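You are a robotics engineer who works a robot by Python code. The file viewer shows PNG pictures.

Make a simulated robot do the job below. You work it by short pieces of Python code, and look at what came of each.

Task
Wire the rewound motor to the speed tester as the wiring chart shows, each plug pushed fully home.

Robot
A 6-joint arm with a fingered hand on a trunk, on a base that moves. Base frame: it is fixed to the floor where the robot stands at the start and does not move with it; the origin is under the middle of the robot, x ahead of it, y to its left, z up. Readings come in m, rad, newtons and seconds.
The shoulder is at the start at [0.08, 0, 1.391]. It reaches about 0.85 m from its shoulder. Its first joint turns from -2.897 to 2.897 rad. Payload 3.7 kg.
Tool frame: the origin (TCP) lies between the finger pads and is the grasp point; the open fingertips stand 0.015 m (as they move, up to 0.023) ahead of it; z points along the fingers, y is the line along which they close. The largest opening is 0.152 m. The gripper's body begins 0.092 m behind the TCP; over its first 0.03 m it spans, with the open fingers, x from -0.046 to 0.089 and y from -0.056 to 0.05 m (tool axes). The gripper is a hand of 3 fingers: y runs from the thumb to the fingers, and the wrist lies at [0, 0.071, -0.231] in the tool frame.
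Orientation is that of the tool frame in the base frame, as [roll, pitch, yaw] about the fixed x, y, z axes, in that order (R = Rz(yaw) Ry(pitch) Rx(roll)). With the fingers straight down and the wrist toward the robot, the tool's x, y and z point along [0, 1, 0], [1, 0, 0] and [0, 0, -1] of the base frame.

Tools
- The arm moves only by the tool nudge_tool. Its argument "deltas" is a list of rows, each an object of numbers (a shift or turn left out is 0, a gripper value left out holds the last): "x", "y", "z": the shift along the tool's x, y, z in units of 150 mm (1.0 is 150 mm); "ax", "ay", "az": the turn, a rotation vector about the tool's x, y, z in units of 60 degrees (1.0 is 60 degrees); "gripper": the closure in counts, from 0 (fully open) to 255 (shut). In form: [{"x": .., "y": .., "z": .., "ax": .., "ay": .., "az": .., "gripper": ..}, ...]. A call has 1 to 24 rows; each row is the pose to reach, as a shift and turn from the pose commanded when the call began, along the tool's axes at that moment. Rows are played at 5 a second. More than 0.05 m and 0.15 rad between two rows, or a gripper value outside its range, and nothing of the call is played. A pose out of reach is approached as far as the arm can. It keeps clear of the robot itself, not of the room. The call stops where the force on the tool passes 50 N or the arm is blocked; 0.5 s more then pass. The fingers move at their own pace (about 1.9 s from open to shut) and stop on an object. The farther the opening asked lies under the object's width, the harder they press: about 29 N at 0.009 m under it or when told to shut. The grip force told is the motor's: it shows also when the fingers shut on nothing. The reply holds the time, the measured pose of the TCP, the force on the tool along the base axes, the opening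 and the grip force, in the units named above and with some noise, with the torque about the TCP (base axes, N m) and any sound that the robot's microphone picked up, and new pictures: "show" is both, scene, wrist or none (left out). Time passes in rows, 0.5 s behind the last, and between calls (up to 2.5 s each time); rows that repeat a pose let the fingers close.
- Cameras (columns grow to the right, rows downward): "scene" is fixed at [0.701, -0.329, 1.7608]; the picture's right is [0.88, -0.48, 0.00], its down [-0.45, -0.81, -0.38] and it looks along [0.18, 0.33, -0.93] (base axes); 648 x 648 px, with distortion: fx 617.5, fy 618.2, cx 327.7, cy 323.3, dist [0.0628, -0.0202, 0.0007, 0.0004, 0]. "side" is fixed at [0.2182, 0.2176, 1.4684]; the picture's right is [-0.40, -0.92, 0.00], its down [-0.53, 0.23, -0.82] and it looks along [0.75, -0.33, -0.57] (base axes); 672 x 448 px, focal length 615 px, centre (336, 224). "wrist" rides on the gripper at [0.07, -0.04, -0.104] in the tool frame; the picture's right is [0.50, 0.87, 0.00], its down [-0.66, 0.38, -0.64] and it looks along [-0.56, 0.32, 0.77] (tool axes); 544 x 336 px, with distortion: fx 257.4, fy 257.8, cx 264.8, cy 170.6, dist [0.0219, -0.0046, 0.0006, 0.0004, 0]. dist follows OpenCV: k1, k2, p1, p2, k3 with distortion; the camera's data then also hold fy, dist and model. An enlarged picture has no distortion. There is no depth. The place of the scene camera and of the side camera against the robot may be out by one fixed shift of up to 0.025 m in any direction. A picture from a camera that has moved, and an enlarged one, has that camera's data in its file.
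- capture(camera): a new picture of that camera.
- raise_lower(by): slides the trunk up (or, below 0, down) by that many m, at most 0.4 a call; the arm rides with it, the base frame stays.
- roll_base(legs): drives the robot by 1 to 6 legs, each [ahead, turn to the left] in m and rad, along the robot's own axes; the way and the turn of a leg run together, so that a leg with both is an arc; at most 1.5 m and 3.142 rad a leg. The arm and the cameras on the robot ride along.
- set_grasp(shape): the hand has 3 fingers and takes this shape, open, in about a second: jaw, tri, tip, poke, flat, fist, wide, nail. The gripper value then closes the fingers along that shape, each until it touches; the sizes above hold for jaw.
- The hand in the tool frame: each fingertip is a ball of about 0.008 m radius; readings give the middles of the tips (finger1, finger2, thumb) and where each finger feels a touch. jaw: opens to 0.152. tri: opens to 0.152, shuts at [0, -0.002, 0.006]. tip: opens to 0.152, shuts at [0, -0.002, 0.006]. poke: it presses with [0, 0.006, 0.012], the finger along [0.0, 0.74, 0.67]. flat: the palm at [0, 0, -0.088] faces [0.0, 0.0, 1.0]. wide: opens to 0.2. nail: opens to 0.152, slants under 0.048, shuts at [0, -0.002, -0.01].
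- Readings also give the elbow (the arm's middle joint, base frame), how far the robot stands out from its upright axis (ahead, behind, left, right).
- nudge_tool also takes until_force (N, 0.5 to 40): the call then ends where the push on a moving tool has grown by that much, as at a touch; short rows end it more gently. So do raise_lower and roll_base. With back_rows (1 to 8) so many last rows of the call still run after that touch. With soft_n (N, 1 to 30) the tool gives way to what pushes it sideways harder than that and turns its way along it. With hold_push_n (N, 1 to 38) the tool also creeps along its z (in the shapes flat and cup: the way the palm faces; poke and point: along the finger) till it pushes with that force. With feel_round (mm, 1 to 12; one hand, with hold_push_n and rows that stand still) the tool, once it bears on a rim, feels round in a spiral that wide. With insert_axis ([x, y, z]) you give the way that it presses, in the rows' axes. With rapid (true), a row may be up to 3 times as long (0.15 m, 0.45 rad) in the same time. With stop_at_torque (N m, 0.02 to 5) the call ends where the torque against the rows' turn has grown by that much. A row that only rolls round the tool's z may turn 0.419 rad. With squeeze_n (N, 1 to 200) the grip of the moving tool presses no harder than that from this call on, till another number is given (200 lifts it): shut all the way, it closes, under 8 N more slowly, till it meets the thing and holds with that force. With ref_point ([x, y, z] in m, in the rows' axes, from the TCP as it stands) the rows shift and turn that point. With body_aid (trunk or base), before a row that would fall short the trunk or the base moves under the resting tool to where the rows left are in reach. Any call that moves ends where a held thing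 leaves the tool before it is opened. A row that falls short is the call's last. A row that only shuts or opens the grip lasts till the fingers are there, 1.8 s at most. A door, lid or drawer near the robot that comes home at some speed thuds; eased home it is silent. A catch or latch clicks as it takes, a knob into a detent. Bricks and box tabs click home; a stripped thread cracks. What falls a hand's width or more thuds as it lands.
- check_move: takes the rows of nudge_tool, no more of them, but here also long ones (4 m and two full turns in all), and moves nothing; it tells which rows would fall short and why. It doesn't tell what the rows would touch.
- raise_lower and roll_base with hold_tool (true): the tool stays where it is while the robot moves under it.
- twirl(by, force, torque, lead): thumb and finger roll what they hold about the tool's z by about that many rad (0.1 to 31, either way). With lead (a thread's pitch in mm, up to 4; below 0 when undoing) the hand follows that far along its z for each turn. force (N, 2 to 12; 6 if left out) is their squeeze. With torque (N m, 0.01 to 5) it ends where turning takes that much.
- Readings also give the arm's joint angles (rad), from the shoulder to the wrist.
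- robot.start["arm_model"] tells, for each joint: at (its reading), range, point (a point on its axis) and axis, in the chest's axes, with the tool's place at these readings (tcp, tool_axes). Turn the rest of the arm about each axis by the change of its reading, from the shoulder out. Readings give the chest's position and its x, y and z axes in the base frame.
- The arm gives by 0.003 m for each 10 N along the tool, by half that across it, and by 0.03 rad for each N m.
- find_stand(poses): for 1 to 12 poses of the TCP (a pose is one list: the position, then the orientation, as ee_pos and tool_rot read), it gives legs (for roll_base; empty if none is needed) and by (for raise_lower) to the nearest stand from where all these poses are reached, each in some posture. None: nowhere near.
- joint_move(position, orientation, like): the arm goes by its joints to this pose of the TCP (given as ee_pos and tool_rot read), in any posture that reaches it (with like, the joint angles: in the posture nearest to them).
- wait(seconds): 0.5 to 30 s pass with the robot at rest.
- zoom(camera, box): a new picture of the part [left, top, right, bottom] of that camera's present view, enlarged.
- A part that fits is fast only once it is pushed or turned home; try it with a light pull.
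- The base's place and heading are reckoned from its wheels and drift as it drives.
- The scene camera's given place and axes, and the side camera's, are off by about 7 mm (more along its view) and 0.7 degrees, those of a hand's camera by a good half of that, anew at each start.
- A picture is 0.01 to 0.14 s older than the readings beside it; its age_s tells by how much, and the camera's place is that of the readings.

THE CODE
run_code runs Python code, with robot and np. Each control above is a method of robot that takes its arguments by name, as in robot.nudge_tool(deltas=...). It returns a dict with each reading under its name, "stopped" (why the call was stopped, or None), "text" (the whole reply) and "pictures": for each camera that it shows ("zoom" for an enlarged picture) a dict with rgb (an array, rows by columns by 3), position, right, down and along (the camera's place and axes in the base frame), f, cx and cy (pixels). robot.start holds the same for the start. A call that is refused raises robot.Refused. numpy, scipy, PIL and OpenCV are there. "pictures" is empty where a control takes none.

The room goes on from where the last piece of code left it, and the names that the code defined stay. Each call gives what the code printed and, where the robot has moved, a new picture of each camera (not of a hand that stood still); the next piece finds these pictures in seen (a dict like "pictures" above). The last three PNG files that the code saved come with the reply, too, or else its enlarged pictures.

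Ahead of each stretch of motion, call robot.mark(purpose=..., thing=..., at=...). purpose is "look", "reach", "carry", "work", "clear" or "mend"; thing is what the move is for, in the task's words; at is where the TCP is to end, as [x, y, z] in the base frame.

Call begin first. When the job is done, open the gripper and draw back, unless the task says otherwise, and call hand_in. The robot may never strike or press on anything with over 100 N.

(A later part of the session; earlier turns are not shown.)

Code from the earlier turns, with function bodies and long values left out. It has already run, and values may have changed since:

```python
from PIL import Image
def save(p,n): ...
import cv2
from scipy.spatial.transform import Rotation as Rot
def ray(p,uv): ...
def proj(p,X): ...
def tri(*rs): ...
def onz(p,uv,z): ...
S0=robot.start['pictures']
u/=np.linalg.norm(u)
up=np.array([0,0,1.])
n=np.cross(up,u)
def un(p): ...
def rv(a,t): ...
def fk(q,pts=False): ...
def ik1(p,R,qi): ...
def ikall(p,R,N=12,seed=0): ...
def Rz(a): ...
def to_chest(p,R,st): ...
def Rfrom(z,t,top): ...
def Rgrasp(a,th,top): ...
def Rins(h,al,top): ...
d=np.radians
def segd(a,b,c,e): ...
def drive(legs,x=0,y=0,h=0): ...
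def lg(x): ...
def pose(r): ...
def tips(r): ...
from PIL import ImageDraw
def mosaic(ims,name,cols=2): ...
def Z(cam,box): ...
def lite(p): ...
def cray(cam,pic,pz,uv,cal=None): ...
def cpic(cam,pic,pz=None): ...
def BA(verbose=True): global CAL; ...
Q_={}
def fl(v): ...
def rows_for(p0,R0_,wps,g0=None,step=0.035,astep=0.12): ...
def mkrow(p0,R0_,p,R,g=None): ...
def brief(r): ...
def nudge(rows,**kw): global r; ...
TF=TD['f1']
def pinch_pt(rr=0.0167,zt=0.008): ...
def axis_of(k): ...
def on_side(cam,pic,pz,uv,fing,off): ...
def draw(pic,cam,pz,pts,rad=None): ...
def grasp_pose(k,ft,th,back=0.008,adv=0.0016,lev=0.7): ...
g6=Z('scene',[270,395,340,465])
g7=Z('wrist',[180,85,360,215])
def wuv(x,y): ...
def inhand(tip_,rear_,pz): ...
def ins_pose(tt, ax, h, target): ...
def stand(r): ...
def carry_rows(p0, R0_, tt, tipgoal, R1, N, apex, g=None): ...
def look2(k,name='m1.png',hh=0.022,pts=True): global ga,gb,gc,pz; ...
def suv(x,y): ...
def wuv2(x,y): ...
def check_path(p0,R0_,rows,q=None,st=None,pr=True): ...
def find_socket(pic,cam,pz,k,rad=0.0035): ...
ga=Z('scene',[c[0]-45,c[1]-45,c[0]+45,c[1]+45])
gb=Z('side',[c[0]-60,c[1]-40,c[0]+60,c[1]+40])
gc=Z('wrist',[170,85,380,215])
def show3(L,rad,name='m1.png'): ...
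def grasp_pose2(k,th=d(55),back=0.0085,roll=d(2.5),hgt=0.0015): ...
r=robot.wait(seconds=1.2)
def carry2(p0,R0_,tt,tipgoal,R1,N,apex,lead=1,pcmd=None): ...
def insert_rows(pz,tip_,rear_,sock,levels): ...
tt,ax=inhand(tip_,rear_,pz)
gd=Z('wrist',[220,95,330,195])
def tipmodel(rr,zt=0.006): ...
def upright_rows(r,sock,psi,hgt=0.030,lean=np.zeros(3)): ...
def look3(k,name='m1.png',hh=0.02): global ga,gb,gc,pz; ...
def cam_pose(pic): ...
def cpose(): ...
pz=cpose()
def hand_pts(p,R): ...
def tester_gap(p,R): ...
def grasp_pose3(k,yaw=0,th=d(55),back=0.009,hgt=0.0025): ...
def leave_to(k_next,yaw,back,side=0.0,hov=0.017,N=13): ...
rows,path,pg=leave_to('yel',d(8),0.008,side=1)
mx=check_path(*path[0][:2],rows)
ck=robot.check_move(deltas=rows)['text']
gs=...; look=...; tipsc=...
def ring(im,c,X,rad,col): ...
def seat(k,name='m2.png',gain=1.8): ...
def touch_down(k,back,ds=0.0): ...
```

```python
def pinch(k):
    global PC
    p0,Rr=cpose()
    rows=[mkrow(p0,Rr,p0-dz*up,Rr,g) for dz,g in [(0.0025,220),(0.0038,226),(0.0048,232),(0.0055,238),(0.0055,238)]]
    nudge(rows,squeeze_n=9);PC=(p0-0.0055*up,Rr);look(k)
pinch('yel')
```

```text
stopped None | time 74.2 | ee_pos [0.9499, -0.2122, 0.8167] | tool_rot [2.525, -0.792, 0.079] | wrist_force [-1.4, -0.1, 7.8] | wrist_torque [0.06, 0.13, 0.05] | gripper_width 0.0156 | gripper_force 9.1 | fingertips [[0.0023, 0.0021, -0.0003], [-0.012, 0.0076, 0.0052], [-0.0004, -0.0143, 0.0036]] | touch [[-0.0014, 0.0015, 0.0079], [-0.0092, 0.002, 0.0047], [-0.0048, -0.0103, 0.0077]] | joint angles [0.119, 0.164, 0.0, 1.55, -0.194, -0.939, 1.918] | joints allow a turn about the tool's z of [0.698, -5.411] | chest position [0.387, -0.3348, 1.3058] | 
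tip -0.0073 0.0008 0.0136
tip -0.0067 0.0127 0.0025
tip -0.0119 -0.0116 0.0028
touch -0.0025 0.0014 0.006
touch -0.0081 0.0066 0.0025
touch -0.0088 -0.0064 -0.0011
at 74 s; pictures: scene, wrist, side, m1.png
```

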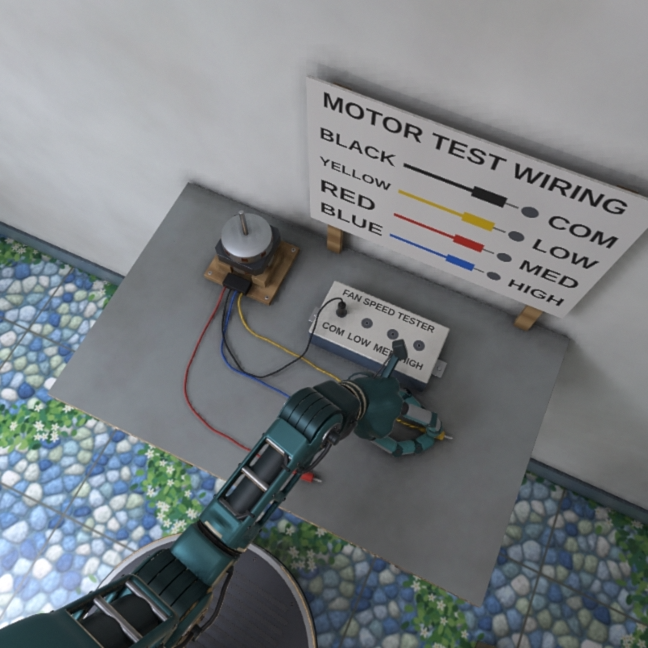

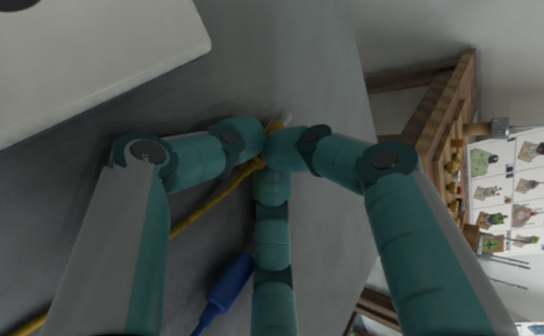

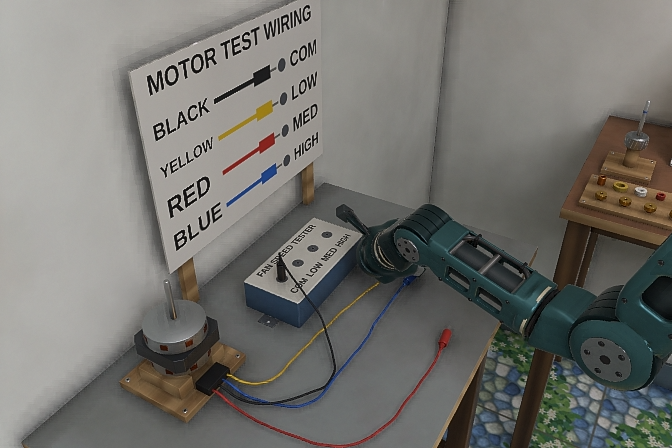

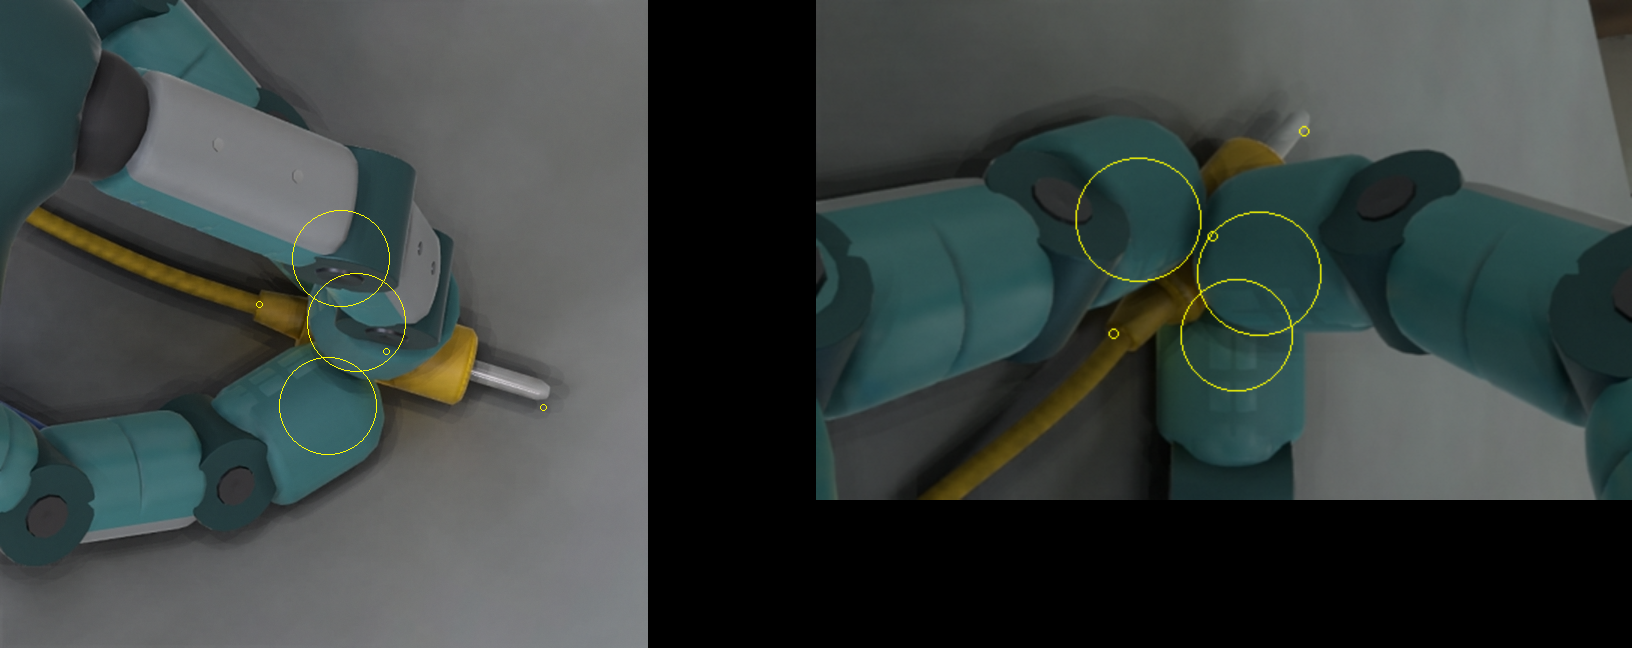

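```python
def plan_carry(sockname,psi,N,apex,tipuv,rearuv,pz):
    global tt,ax
    tip_,e1=tri(cray('scene',g6,pz,tipuv[0]),cray('wrist',g7,pz,wuv(*tipuv[1])))
    rear_,e2=tri(cray('scene',g6,pz,rearuv[0]),cray('wrist',g7,pz,wuv(*rearuv[1])))
    print(tip_,e1,rear_,e2,np.linalg.norm(tip_-rear_))
    tt,ax=inhand(tip_,rear_,pz)
    goal=Q_[sockname]+0.010*up
    pi_,Ri=ins_pose(tt,ax,Rz(-psi)@u,goal)
    pl=pz[0]+0.006*up
    _,path=carry_rows(pl,pz[1],tt,goal,Ri,N,apex)
    path=[(pz[0],pz[1],None),(pl,pz[1],None)]+path
    rows=[mkrow(PC[0],PC[1],p,R) for p,R,X in path]
    print('tip',[un(p+R@tt).round(3) for p,R,X in path]);gaps=[round(float(tester_gap(p,R)),3) for p,R,X in path];print(gaps)
    mx=check_path(PC[0],PC[1],rows)
    ck=robot.check_move(deltas=rows)['text'];print(ck)
    return rows,pi_,(mx<0.835 and 'every row is in reach' in ck and min(gaps)>0.003)
rows,pi_,ok=plan_carry('LOW',d(5),14,0.925,((549,391),(1305,115)),((258,305),(1122,338)),pz)
def look2(k,name='m1.png',hh=0.022):
    global ga,gb,gc,pz
    pz=cpose();X=Q_[k]+hh*up
    c=proj(cpic('scene',S0['scene']),X);ga=Z('scene',[c[0]-30,c[1]-30,c[0]+30,c[1]+30])
    c=proj(cpic('side',S0['side']),X);gb=Z('side',[c[0]-45,c[1]-30,c[0]+45,c[1]+30])
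    gc=Z('wrist',[195,80,365,185])
    show3([Q_[k],pz[0]+pz[1]@tt,pz[0]+pz[1]@(tt-0.05*ax)],None,name)
if ok:
    robot.mark(purpose='carry',thing='yellow plug to LOW',at=fl(pi_))
    nudge(rows,squeeze_n=7);look2('LOW')
```

```text
[ 0.9762 -0.2375  0.8069] [np.float64(0.00011797268518086353), np.float64(0.00011797268518098443)] [ 0.9411 -0.2027  0.8068] [np.float64(0.00010580653139305937), np.float64(0.00010580653139291556)] 0.049393271925908054
tip in tool [0.0097 0.0075 0.0355] axis [0.4578 0.3508 0.8169] alpha 35.22485824478099
tip [array([0.767, 0.648, 0.807]), array([0.767, 0.648, 0.813]), array([0.766, 0.649, 0.829]), array([0.761, 0.652, 0.845]), array([0.752, 0.656, 0.862]), array([0.737, 0.664, 0.877]), array([0.718, 0.673, 0.889]), array([0.696, 0.685, 0.898]), array([0.672, 0.697, 0.903]), array([0.648, 0.71 , 0.904]), array([0.625, 0.721, 0.902]), array([0.606, 0.731, 0.897]), array([0.592, 0.738, 0.889]), array([0.582, 0.743, 0.88 ]), array([0.577, 0.745, 0.87 ]), array([0.576, 0.746, 0.862])]
[0.006, 0.006, 0.004, 0.014, 0.026, 0.036, 0.049, 0.061, 0.067, 0.07, 0.068, 0.061, 0.052, 0.041, 0.029, 0.02]
0 [0.7319 0.6417 0.8172] [ 0.11  0.17  0.    1.55 -0.2  -0.94  1.93] 0.0 cam [0.6422 0.707  0.9276]
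3 [0.729  0.6461 0.8639] [ 0.2   0.25  0.    1.72  0.05 -1.27  1.91] 0.0 cam [0.6708 0.7144 0.9921]
6 [0.6947 0.6695 0.918 ] [ 0.27  0.45  0.    1.74  0.32 -1.57  2.13] 0.0 cam [0.6896 0.7401 1.0576]
9 [0.6355 0.7069 0.9397] [ 0.27  0.59  0.    1.58  0.57 -1.57  2.39] 0.0 cam [0.684  0.7769 1.0711]
12 [0.5931 0.7358 0.9263] [ 0.31  0.65  0.    1.3   0.85 -1.4   2.47] 0.0 cam [0.6887 0.8025 1.0308]
15 [0.5863 0.7437 0.8977] [ 0.37  0.69  0.    1.    1.1  -1.29  2.36] 0.0 cam [0.7065 0.8069 0.9756]
max cam n 0.807
every row is in reach
fingertips at the last pose, as now bent (base frame): [[0.946, -0.038, 0.895], [0.93, -0.033, 0.896], [0.951, -0.022, 0.898]]
stopped None | time 78.0 | ee_pos [0.945, -0.0347, 0.8965] | tool_rot [-2.736, 0.479, -0.434] | wrist_force [-0.6, -0.1, 0.0] | wrist_torque [0.0, 0.02, 0.02] | gripper_width 0.0164 | gripper_force 3.3 | fingertips [[0.0096, 0.0063, 0.0031], [-0.012, 0.0076, 0.0052], [-0.0002, -0.016, 0.0045]] | touch [None, [-0.0098, 0.0007, 0.0058], [-0.0052, -0.01, 0.0058]] | joint angles [0.372, 0.681, 0.0, 1.014, 1.1, -1.295, 2.367] | joints allow a turn about the tool's z of [0.524, -0.524] | chest position [0.3868, -0.3311, 1.3056] |
at 78 s; pictures: scene, wrist, side, m1.png
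```

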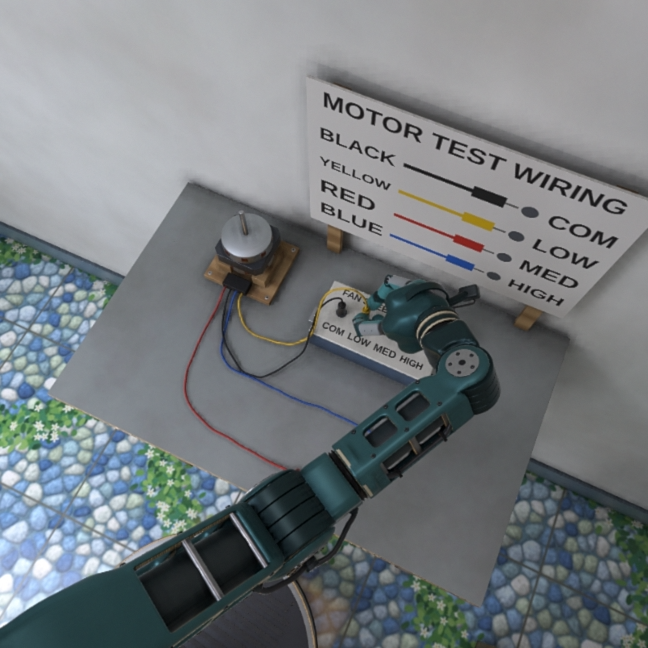

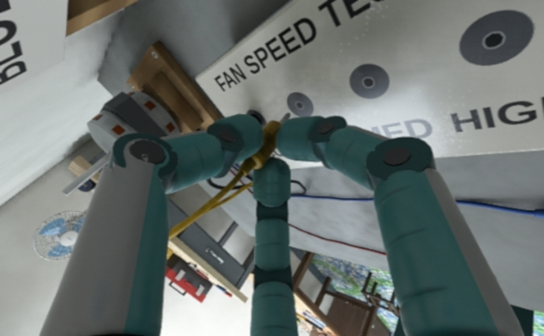

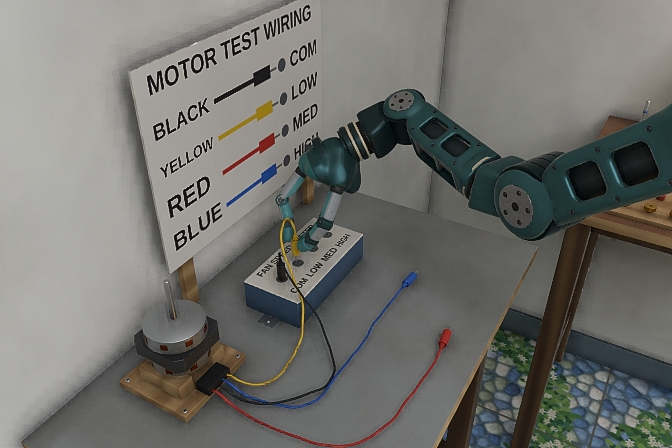

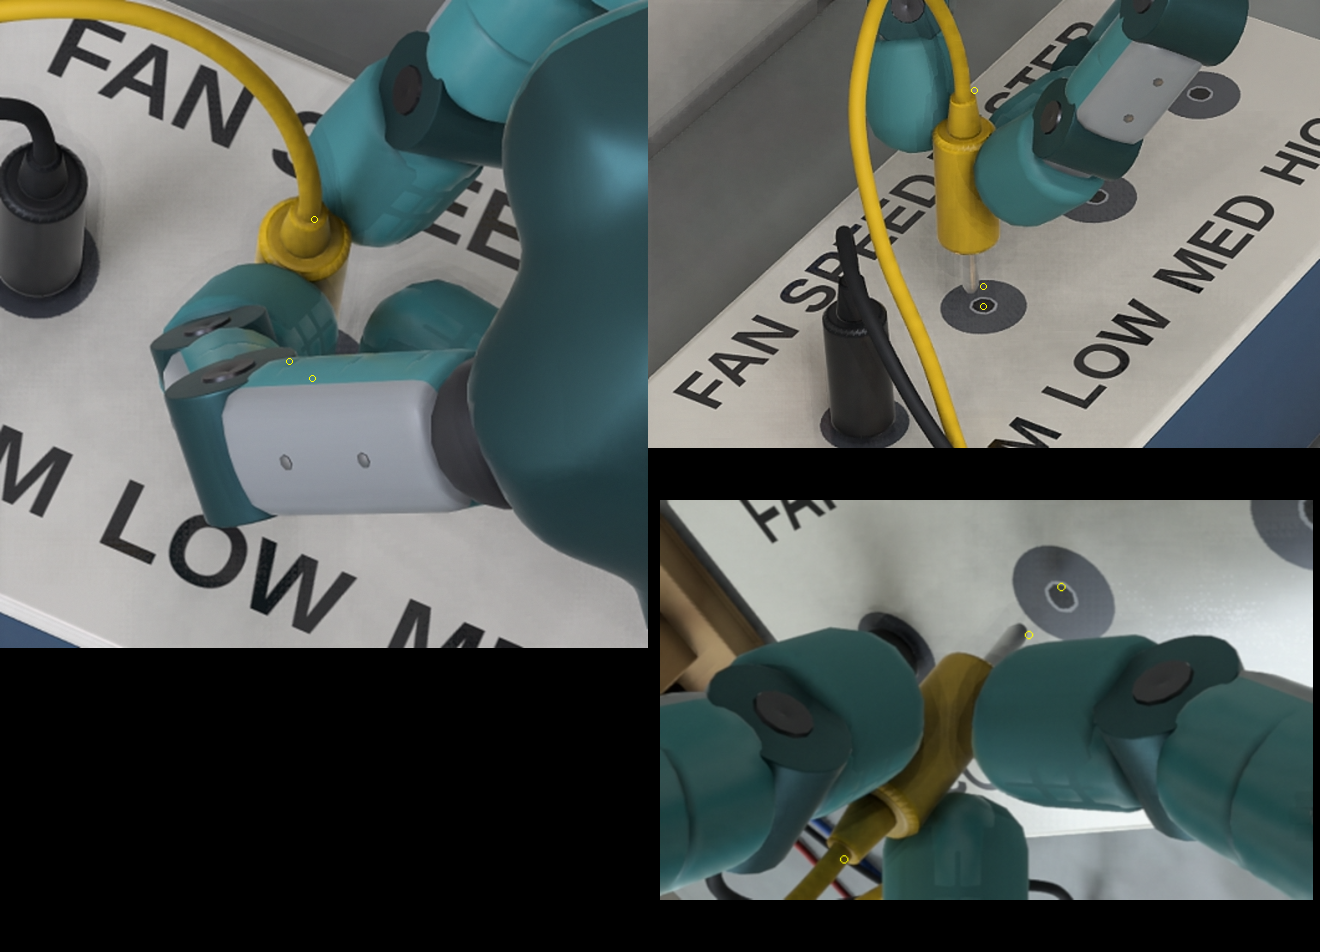

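```python
def pinzoom(k):
    global gs,gd
    c=proj(cpic('side',S0['side']),Q_[k]+0.008*up);gs=Z('side',[c[0]-18,c[1]-12,c[0]+18,c[1]+12])
    c=proj(cpic('wrist',seen['wrist'],pz),Q_[k]+0.005*up);gd=Z('wrist',[c[0]-32,c[1]-20,c[0]+32,c[1]+20])
    mosaic([gs['rgb'],gd['rgb']],'m2.png')
def measure(k,s_sock,s_tip,w_sock,w_tip,s_rear,w_rear,c_rear):
    sock,e=tri(cray('side',gb,pz,suv(*s_sock)),cray('wrist',gc,pz,wuv2(*w_sock)));print('sock',un(sock-Q_[k]),e)
    tip_,e=tri(cray('side',gb,pz,suv(*s_tip)),cray('wrist',gc,pz,wuv2(*w_tip)));print('tip-sock',un(tip_-sock),e)
    ra,e=tri(cray('side',gb,pz,suv(*s_rear)),cray('wrist',gc,pz,wuv2(*w_rear)));print('rear-tip A',un(ra-tip_),e)
    if c_rear:
        rb,e=tri(cray('side',gb,pz,suv(*s_rear)),cray('scene',ga,pz,c_rear));rb=rb+sock-Q_[k];print('rear-tip B',un(rb-tip_),e);ra=(ra+rb)/2
    return sock,tip_,ra
sock,tip_,rear_=measure('LOW',(983,306),(972,291),(1062,597),(1022,626),(962,101),(843,848),(308,218))
pinzoom('LOW')
```

```text
sock [-0.0006 -0.001   0.0008] [np.float64(0.0005197632427463413), np.float64(0.0005197632427462736)]
tip-sock [-0.004   0.0001  0.0066] [np.float64(0.0002938519229588065), np.float64(0.00029385192295877785)]
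rear-tip A [-0.0007 -0.0005  0.0492] [np.float64(0.0006637948714290974), np.float64(0.0006637948714290906)]
rear-tip B [-0.0004 -0.0006  0.0489] [np.float64(0.0005528095039405819), np.float64(0.000552809503940511)]
at 78 s; pictures: m2.png
```

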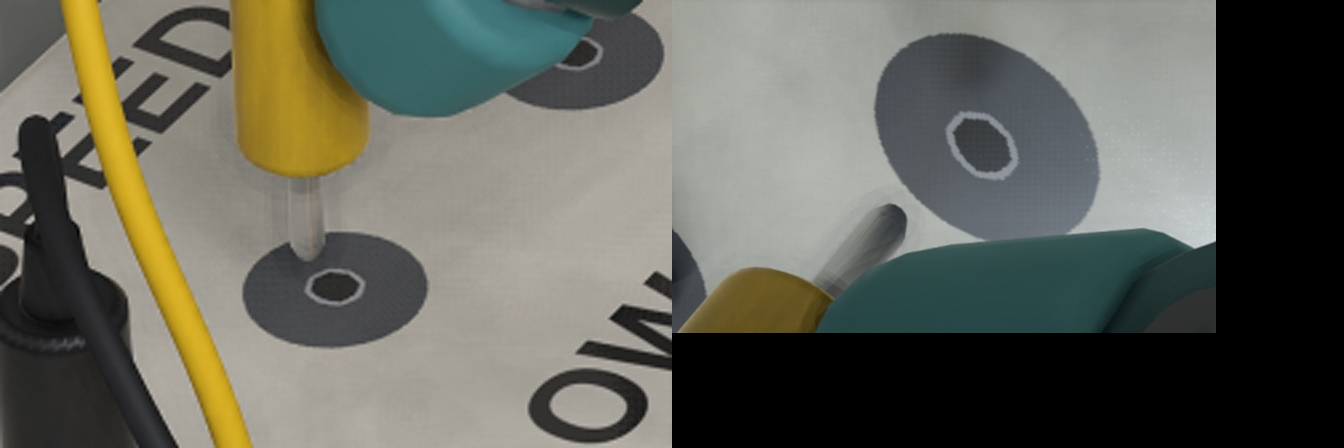

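```python
def refine(ss,st,ws,wt):
    s2,_=tri(cray('side',gs,pz,ss),cray('wrist',gd,pz,(ws[0]-672,ws[1])));t2,e=tri(cray('side',gs,pz,st),cray('wrist',gd,pz,(wt[0]-672,wt[1])))
    print('refined',un(t2-s2),e);return t2-s2
off=refine((335,287),(310,259),(983,146),(899,210))
def start_pin(k,off,depth=0.007):
    global tt,ax
    tp=sock+off;rr_=tp+(rear_-tip_)
    tt,ax=inhand(tp,rr_,pz)
    lv=[z for z in (0.005,0.003) if z<off[2]]+[0.002,0.0,-0.0025,-0.005,-depth]
    rows,pe,R1=insert_rows(pz,tp,rr_,sock,lv)
    robot.mark(purpose='work',thing=NAME[k]+' plug into '+k,at=fl(pe-depth*up))
    nudge(rows,until_force=3.5);look2(k,hh=0.02)
NAME={'COM':'black','LOW':'yellow','MED':'red','HIGH':'blue'}
start_pin('LOW',off)
```

```text
refined [-0.0041 -0.0001  0.0063] [np.float64(0.00038695248079174456), np.float64(0.00038695248079167826)]
tip in tool [0.0097 0.0063 0.0377] axis [0.4746 0.3422 0.811 ] alpha 35.80987789979809
stopped None | time 79.9 | ee_pos [0.9485, -0.0377, 0.8836] | tool_rot [-2.737, 0.496, -0.432] | wrist_force [-0.4, 0.9, 0.6] | wrist_torque [-0.02, 0.0, -0.01] | gripper_width 0.0165 | gripper_force 2.8 | fingertips [[0.0096, 0.0063, 0.0031], [-0.012, 0.0076, 0.0052], [-0.0004, -0.0136, 0.0053]] | touch [None, [-0.0089, -0.0006, 0.0054], [-0.0067, -0.01, 0.0063]] | joint angles [0.382, 0.705, 0.0, 0.913, 1.126, -1.274, 2.3] | joints allow a turn about the tool's z of [0.524, -0.524] | chest position [0.3871, -0.3314, 1.3056] |
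at 80 s; pictures: scene, wrist, side, m1.png
```

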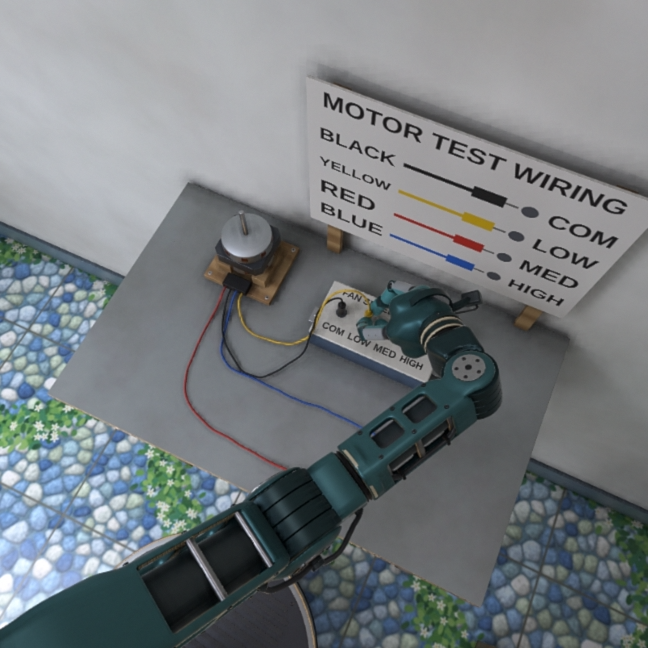

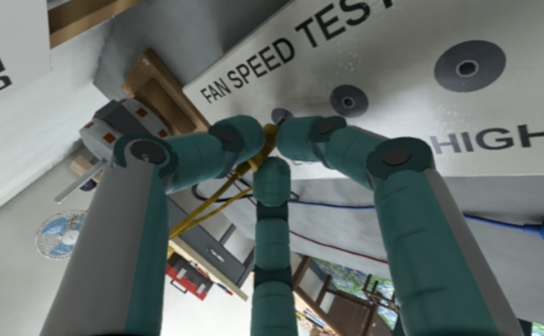

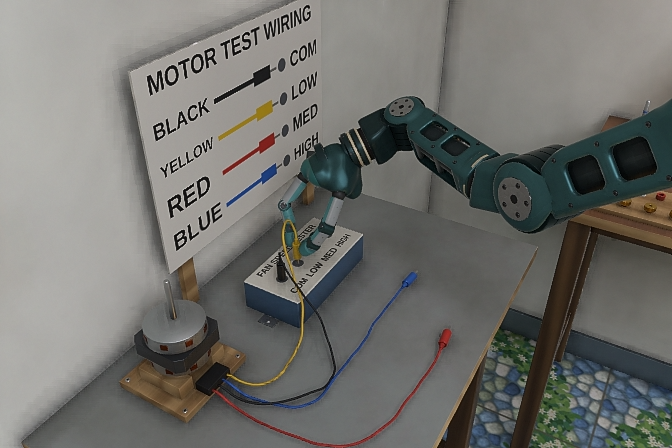

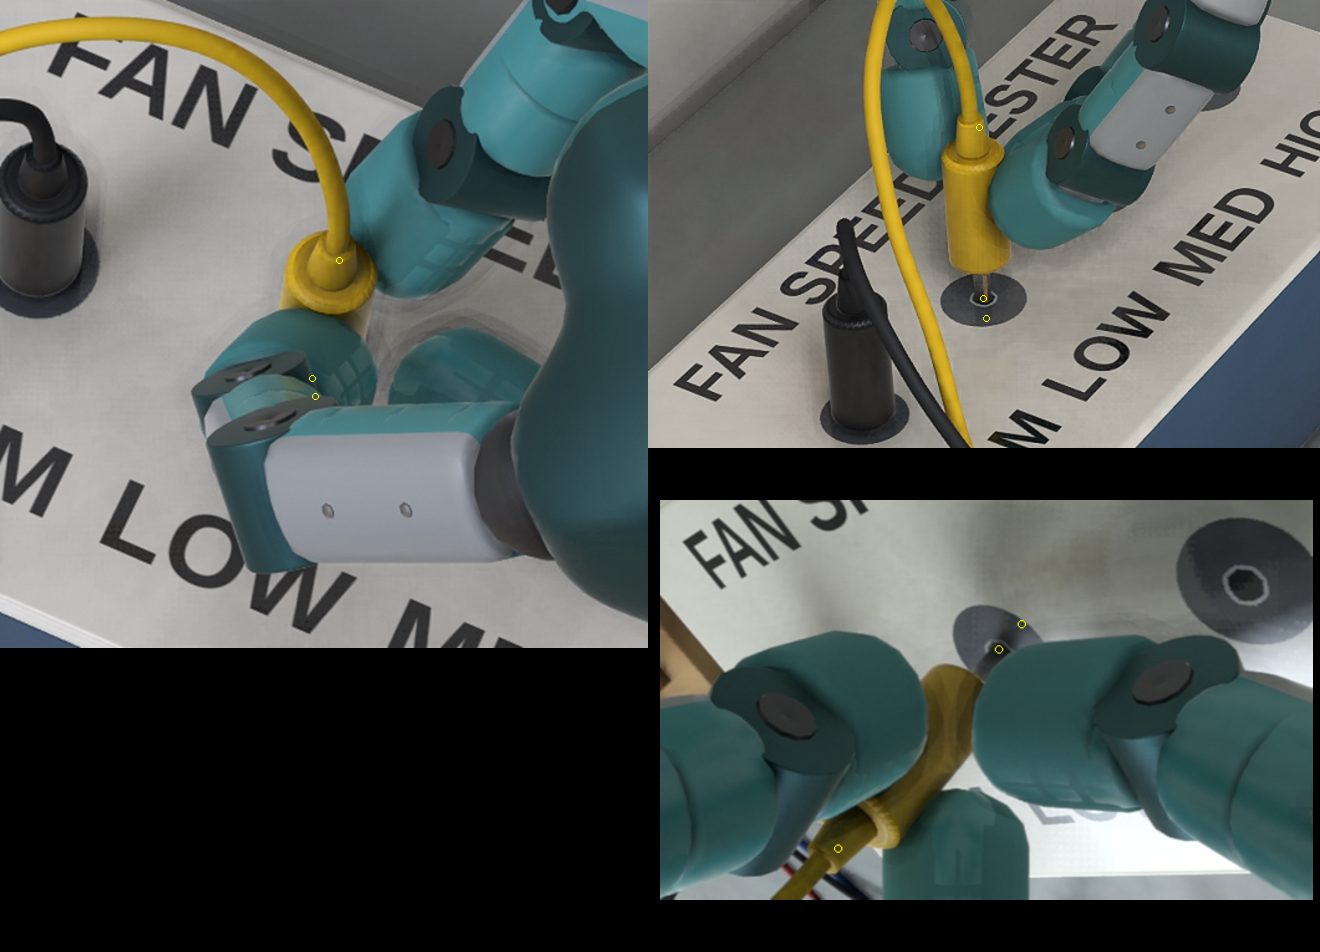

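```python
rear_,e=tri(cray('side',gb,pz,suv(969,124)),cray('scene',ga,pz,(339,251)));print(un(rear_-Q_['LOW']),e)
print([un(t-Q_['LOW']) for t in tipsc(r,pz)])
pinzoom('LOW')
```

```text
[0.0002 0.0015 0.0444] [np.float64(0.0004106470553237729), np.float64(0.000410647055323842)]
[array([ 0.0206, -0.0044,  0.0221]), array([ 0.0032, -0.0146,  0.0302]), array([0.006 , 0.0093, 0.0319])]
at 80 s; pictures: m2.png
```

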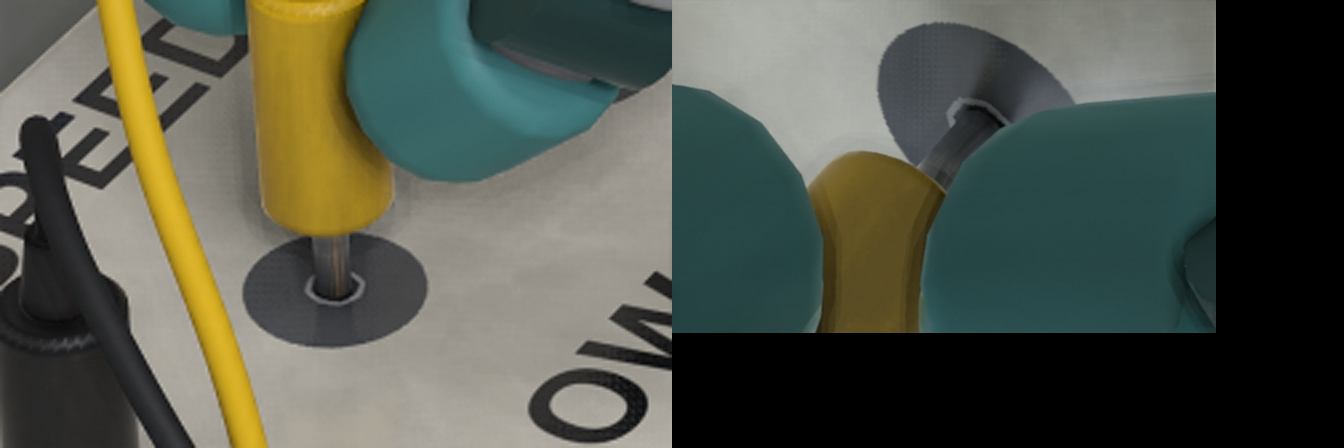

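```python
def upright(k,psi=d(8),hgt=0.028,lean=np.zeros(3)):
    p0,Rr=cpose();T_=tipsc(r,(p0,Rr));mid=(T_[1]+T_[2])/2;mt=Rr.T@(mid-p0)
    Rf=Rins(Rz(-psi)@u,0,'f1');pf=Q_[k]+lean+(hgt+0.006)*up
    rvv=Rot.from_matrix(Rr.T@Rf).as_rotvec();midf=pf+Rf@mt
    rows=[]
    for w,s,g in [(0.08,0,222),(0.24,0,212),(0.42,0.12,210),(0.6,0.4,210),(0.78,0.7,210),(0.92,0.92,210),(1,1,210)]:
        R=Rr@Rot.from_rotvec(rvv*w).as_matrix();p=mid+(midf-mid)*s-R@mt
        rows.append(mkrow(p0,Rr,p,R,g))
    mx=check_path(p0,Rr,rows,pr=False);ck=robot.check_move(deltas=rows)['text']
    assert mx<0.84 and 'every row is in reach' in ck,ck
    robot.mark(purpose='work',thing=NAME[k]+' plug into '+k,at=fl(pf))
    nudge(rows);look3(k)
def look3(k,name='m1.png',hh=0.02):
    global ga,gb,gc,pz
    pz=cpose();X=Q_[k]+hh*up
    c=proj(cpic('scene',S0['scene']),X);ga=Z('scene',[c[0]-30,c[1]-30,c[0]+30,c[1]+30])
    c=proj(cpic('side',S0['side']),X);gb=Z('side',[c[0]-45,c[1]-30,c[0]+45,c[1]+30])
    gc=Z('wrist',[180,75,370,205])
    show3(tipsc(r,pz)+[Q_[k],Q_[k]+0.028*up],[0.008]*3+[0,0],name)
    T_=tipsc(r,pz);print('tips',[un(t-Q_[k]) for t in T_],'centre',un(sum(T_)/3-Q_[k]))
upright('LOW',lean=-0.0015*u)
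```

```text
max cam n 0.823
stopped None | time 81.8 | ee_pos [0.9417, -0.0255, 0.8863] | tool_rot [3.135, 0.0, -0.558] | wrist_force [-0.5, 0.2, 0.4] | wrist_torque [0.0, 0.01, 0.0] | gripper_width 0.0269 | gripper_force 0.0 | fingertips [[0.0184, 0.0097, 0.0065], [-0.0192, 0.0103, 0.0057], [0.0003, -0.022, 0.0051]] | joint angles [0.098, 0.66, 0.0, 1.272, 0.368, -1.34, 2.587] | joints allow a turn about the tool's z of [0.349, -1.222] | chest position [0.3869, -0.3312, 1.3056] | 
tips [array([ 0.0185, -0.003 ,  0.0275]), array([-0.0162, -0.0176,  0.0284]), array([-0.0102,  0.0196,  0.0288])] centre [-0.0026 -0.0003  0.0282]
at 82 s; pictures: scene, wrist, side, m1.png
```

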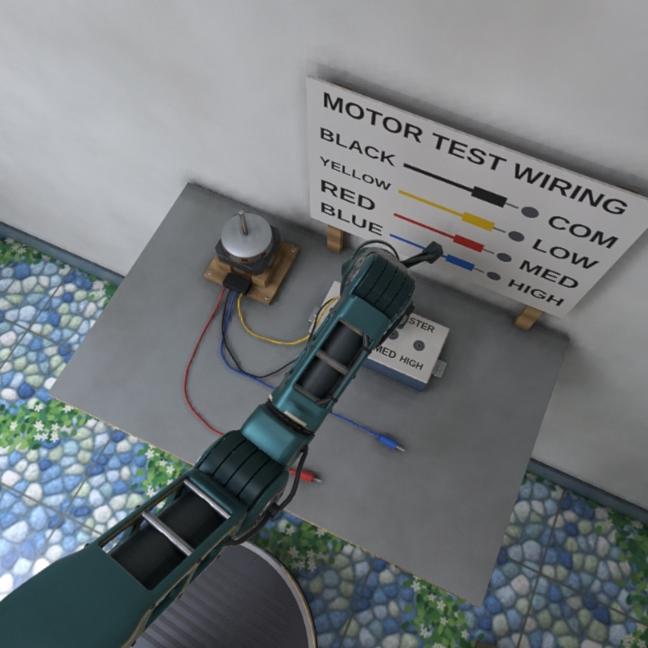

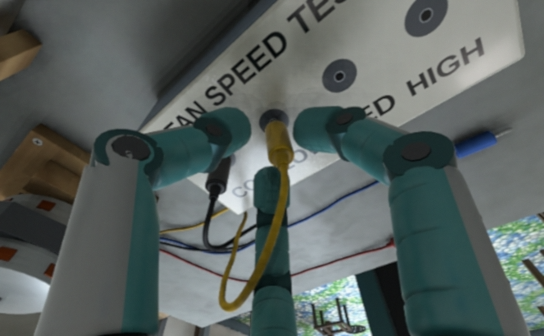

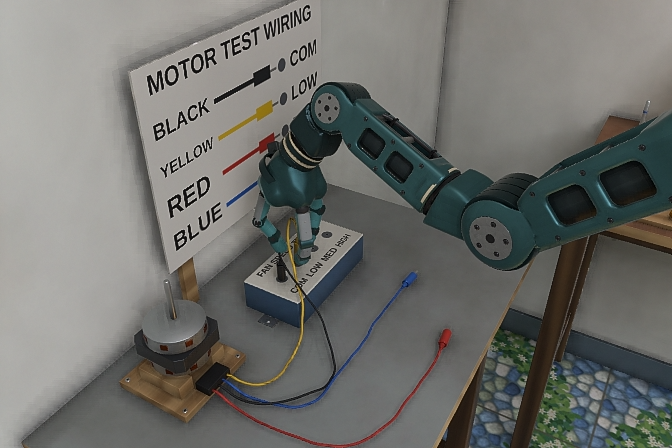

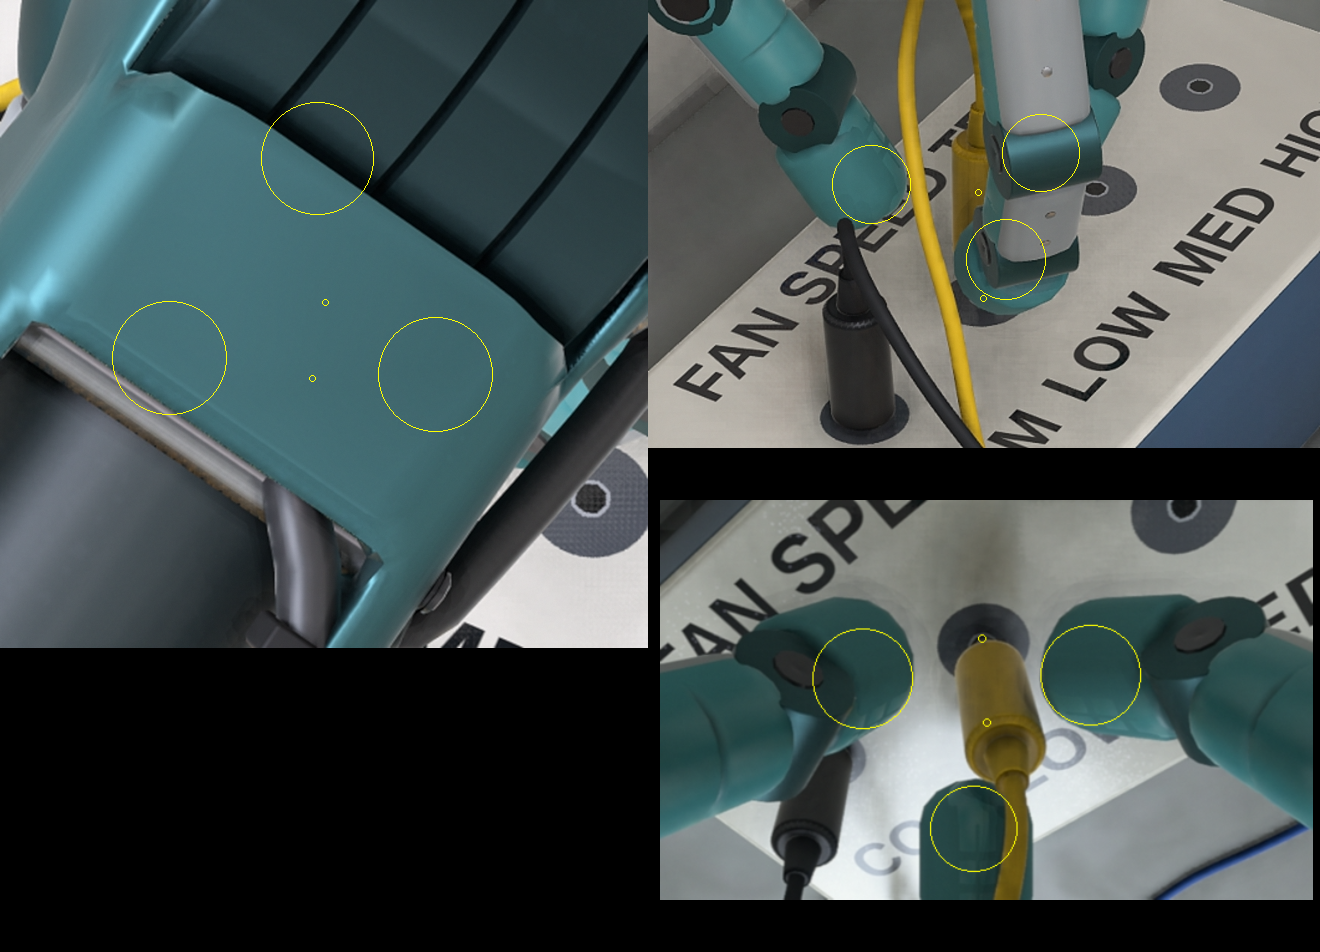

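```python
def grip_press(k):
    global RP
    p0,Rr=cpose();cen=sum(tipsc(r,(p0,Rr)))/3
    sh=Q_[k]-cen;sh[2]=0;print('shift',un(sh))
    rows=[mkrow(p0,Rr,p0+sh*s-dz*up,Rr,g) for s,dz,g in [(0.5,0,220),(1,0.0005,232),(1,0.001,244),(1,0.002,255),(1,0.002,255)]]
    nudge(rows,squeeze_n=22)
    f=np.array(r['wrist_force'])
    if not all(r.get('touch') or [None]) or np.linalg.norm(f[:2])>5:
        look3(k);return
    p0,Rr=cpose()
    rows=[mkrow(p0,Rr,p0-dz*up,Rr) for dz in np.arange(0.003,0.0211,0.003)]
    nudge(rows,until_force=20);look3(k);print('went',pz[0]-p0);RP=p0
grip_press('LOW')
```

```text
shift [0.0026 0.0003 0.    ]
stopped None | time 83.6 | ee_pos [0.9438, -0.0275, 0.8847] | tool_rot [3.137, 0.002, -0.558] | wrist_force [-0.3, 0.0, 1.2] | wrist_torque [-0.01, 0.0, 0.04] | gripper_width 0.0163 | gripper_force 21.9 | fingertips [[0.008, 0.0048, 0.0041], [-0.0082, 0.0049, 0.0034], [0.0004, -0.014, 0.0048]] | touch [[0.0043, 0.0007, 0.0044], [-0.005, 0.0005, 0.0041], [0.0006, -0.0089, 0.0039]] | joint angles [0.101, 0.66, 0.0, 1.265, 0.374, -1.335, 2.58] | joints allow a turn about the tool's z of [0.349, -1.222] | chest position [0.3867, -0.3315, 1.3056] | 
stopped stopped in row 7: the force on the tool changed by as much as was asked; the commanded pose now lies on the row's line, as far along as the tool got | time 85.6 | ee_pos [0.9456, -0.0272, 0.8811] | tool_rot [-3.133, -0.001, -0.555] | wrist_force [-4.6, -3.1, 5.4] | wrist_torque [0.02, 0.06, 0.02] | gripper_width 0.0182 | gripper_force 22.0 | fingertips [[0.008, 0.0048, 0.0041], [-0.0086, 0.0049, 0.0024], [-0.0003, -0.0143, 0.0041]] | touch [[0.0041, 0.0013, 0.0029], [-0.0052, 0.0018, 0.0025], [0.0, -0.0093, 0.0035]] | joint angles [0.105, 0.654, 0.0, 1.25, 0.38, -1.307, 2.566] | joints allow a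 turn about the tool's z of [0.349, -1.222] | chest position [0.3862, -0.3326, 1.3051] | stopped in row 7 the force on the tool changed by as much as was asked; the commanded pose now lies on the row's line, as far along as the tool got | 
tips [array([ 0.0107, -0.0015,  0.0238]), array([-0.0046, -0.0079,  0.0255]), array([-0.0041,  0.013 ,  0.024 ])] centre [0.0007 0.0012 0.0244]
went [ 0.0024  0.0001 -0.0047]
at 86 s; pictures: scene, wrist, side, m1.png
```

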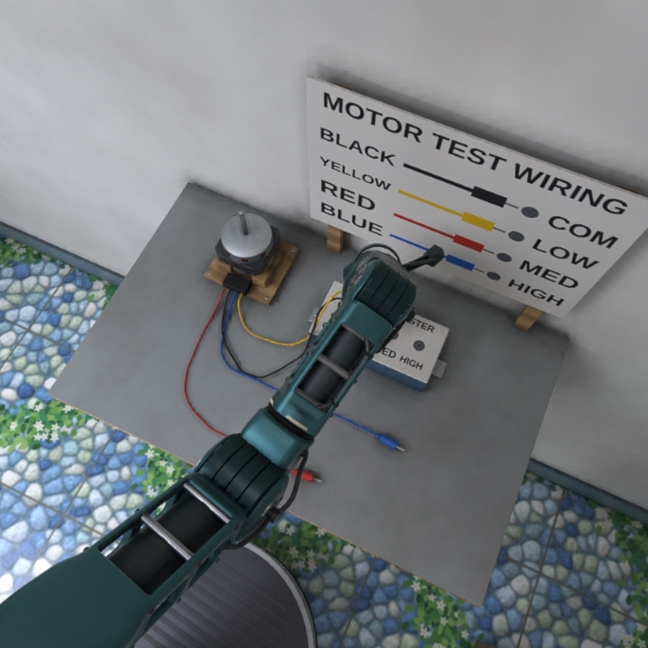

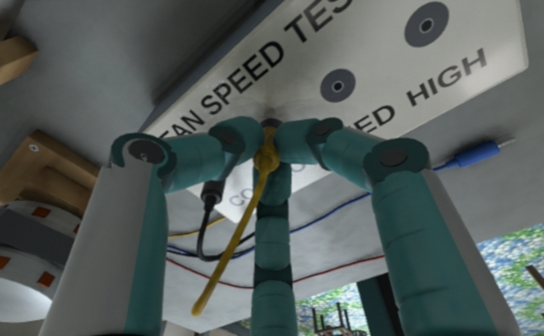

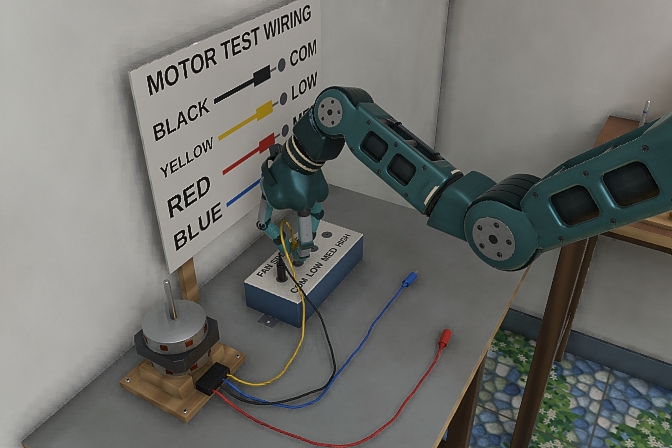

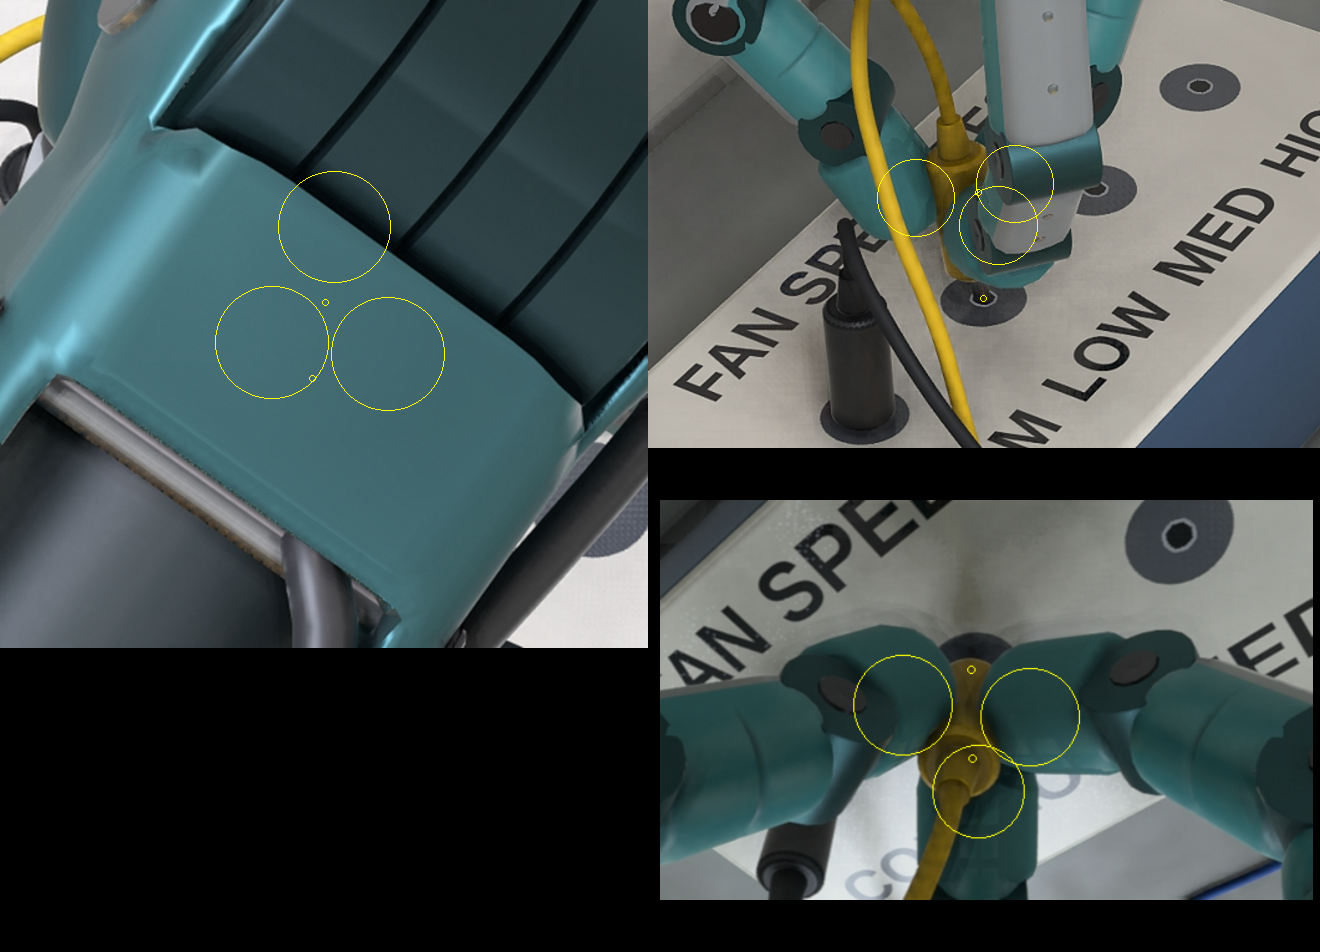

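```python
rear_,e=tri(cray('side',gb,pz,suv(949,122)),cray('wrist',gc,pz,wuv2(956,790)));print(un(rear_-Q_['LOW']),e)
print(find_socket(gc,'wrist',pz,'MED'))
print('touch',[un(pz[0]+pz[1]@np.array(t)-Q_['LOW']) for t in r['touch']],'force',un(np.array(r['wrist_force'])))
```

```text
[0.001  0.0066 0.0428] [np.float64(0.0007406964930654974), np.float64(0.0007406964930654437)]
((431.21954345703125, 31.530672073364258), array([0.0144, 0.0192]), (np.float64(0.897505844976763), np.float64(8.025997102617765)))
touch [array([0.0058, 0.0002, 0.0251]), array([-0.0026, -0.0038,  0.0254]), array([-0.002 ,  0.0085,  0.0245])] force [-0.2081 -5.5432  5.4   ]
at 86 s; pictures: none, as the robot has not moved
```

```python
p0,Rr=cpose()
robot.mark(purpose='mend',thing='yellow plug into LOW',at=fl(p0-0.004*n))
sh=-0.0055*n-0.0005*u
nudge([mkrow(p0,Rr,p0+sh*s,Rr) for s in(0.5,1,1)]);look3('LOW');print('force',un(np.array(r['wrist_force'])))
```

```text
stopped None | time 86.3 | ee_pos [0.9435, -0.0274, 0.8806] | tool_rot [-3.127, -0.006, -0.558] | wrist_force [0.3, 1.3, 4.0] | wrist_torque [0.07, -0.04, -0.01] | gripper_width 0.0182 | gripper_force 21.9 | fingertips [[0.008, 0.0048, 0.0041], [-0.0079, 0.0051, 0.0021], [-0.0003, -0.0143, 0.0041]] | touch [[0.0043, 0.0012, 0.0028], [-0.0051, 0.0009, 0.0021], [-0.0002, -0.0091, 0.0034]] | joint angles [0.105, 0.639, 0.0, 1.281, 0.38, -1.316, 2.569] | joints allow a turn about the tool's z of [0.349, -1.222] | chest position [0.3887, -0.3307, 1.3054] | 
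tips [array([ 0.0104, -0.0029,  0.0239]), array([-0.0042, -0.0092,  0.0258]), array([-0.0045,  0.0117,  0.0241])] centre [ 0.0006 -0.0001  0.0246]
force [-0.8732  1.0088  4.    ]
at 86 s; pictures: scene, wrist, side, m1.png
```

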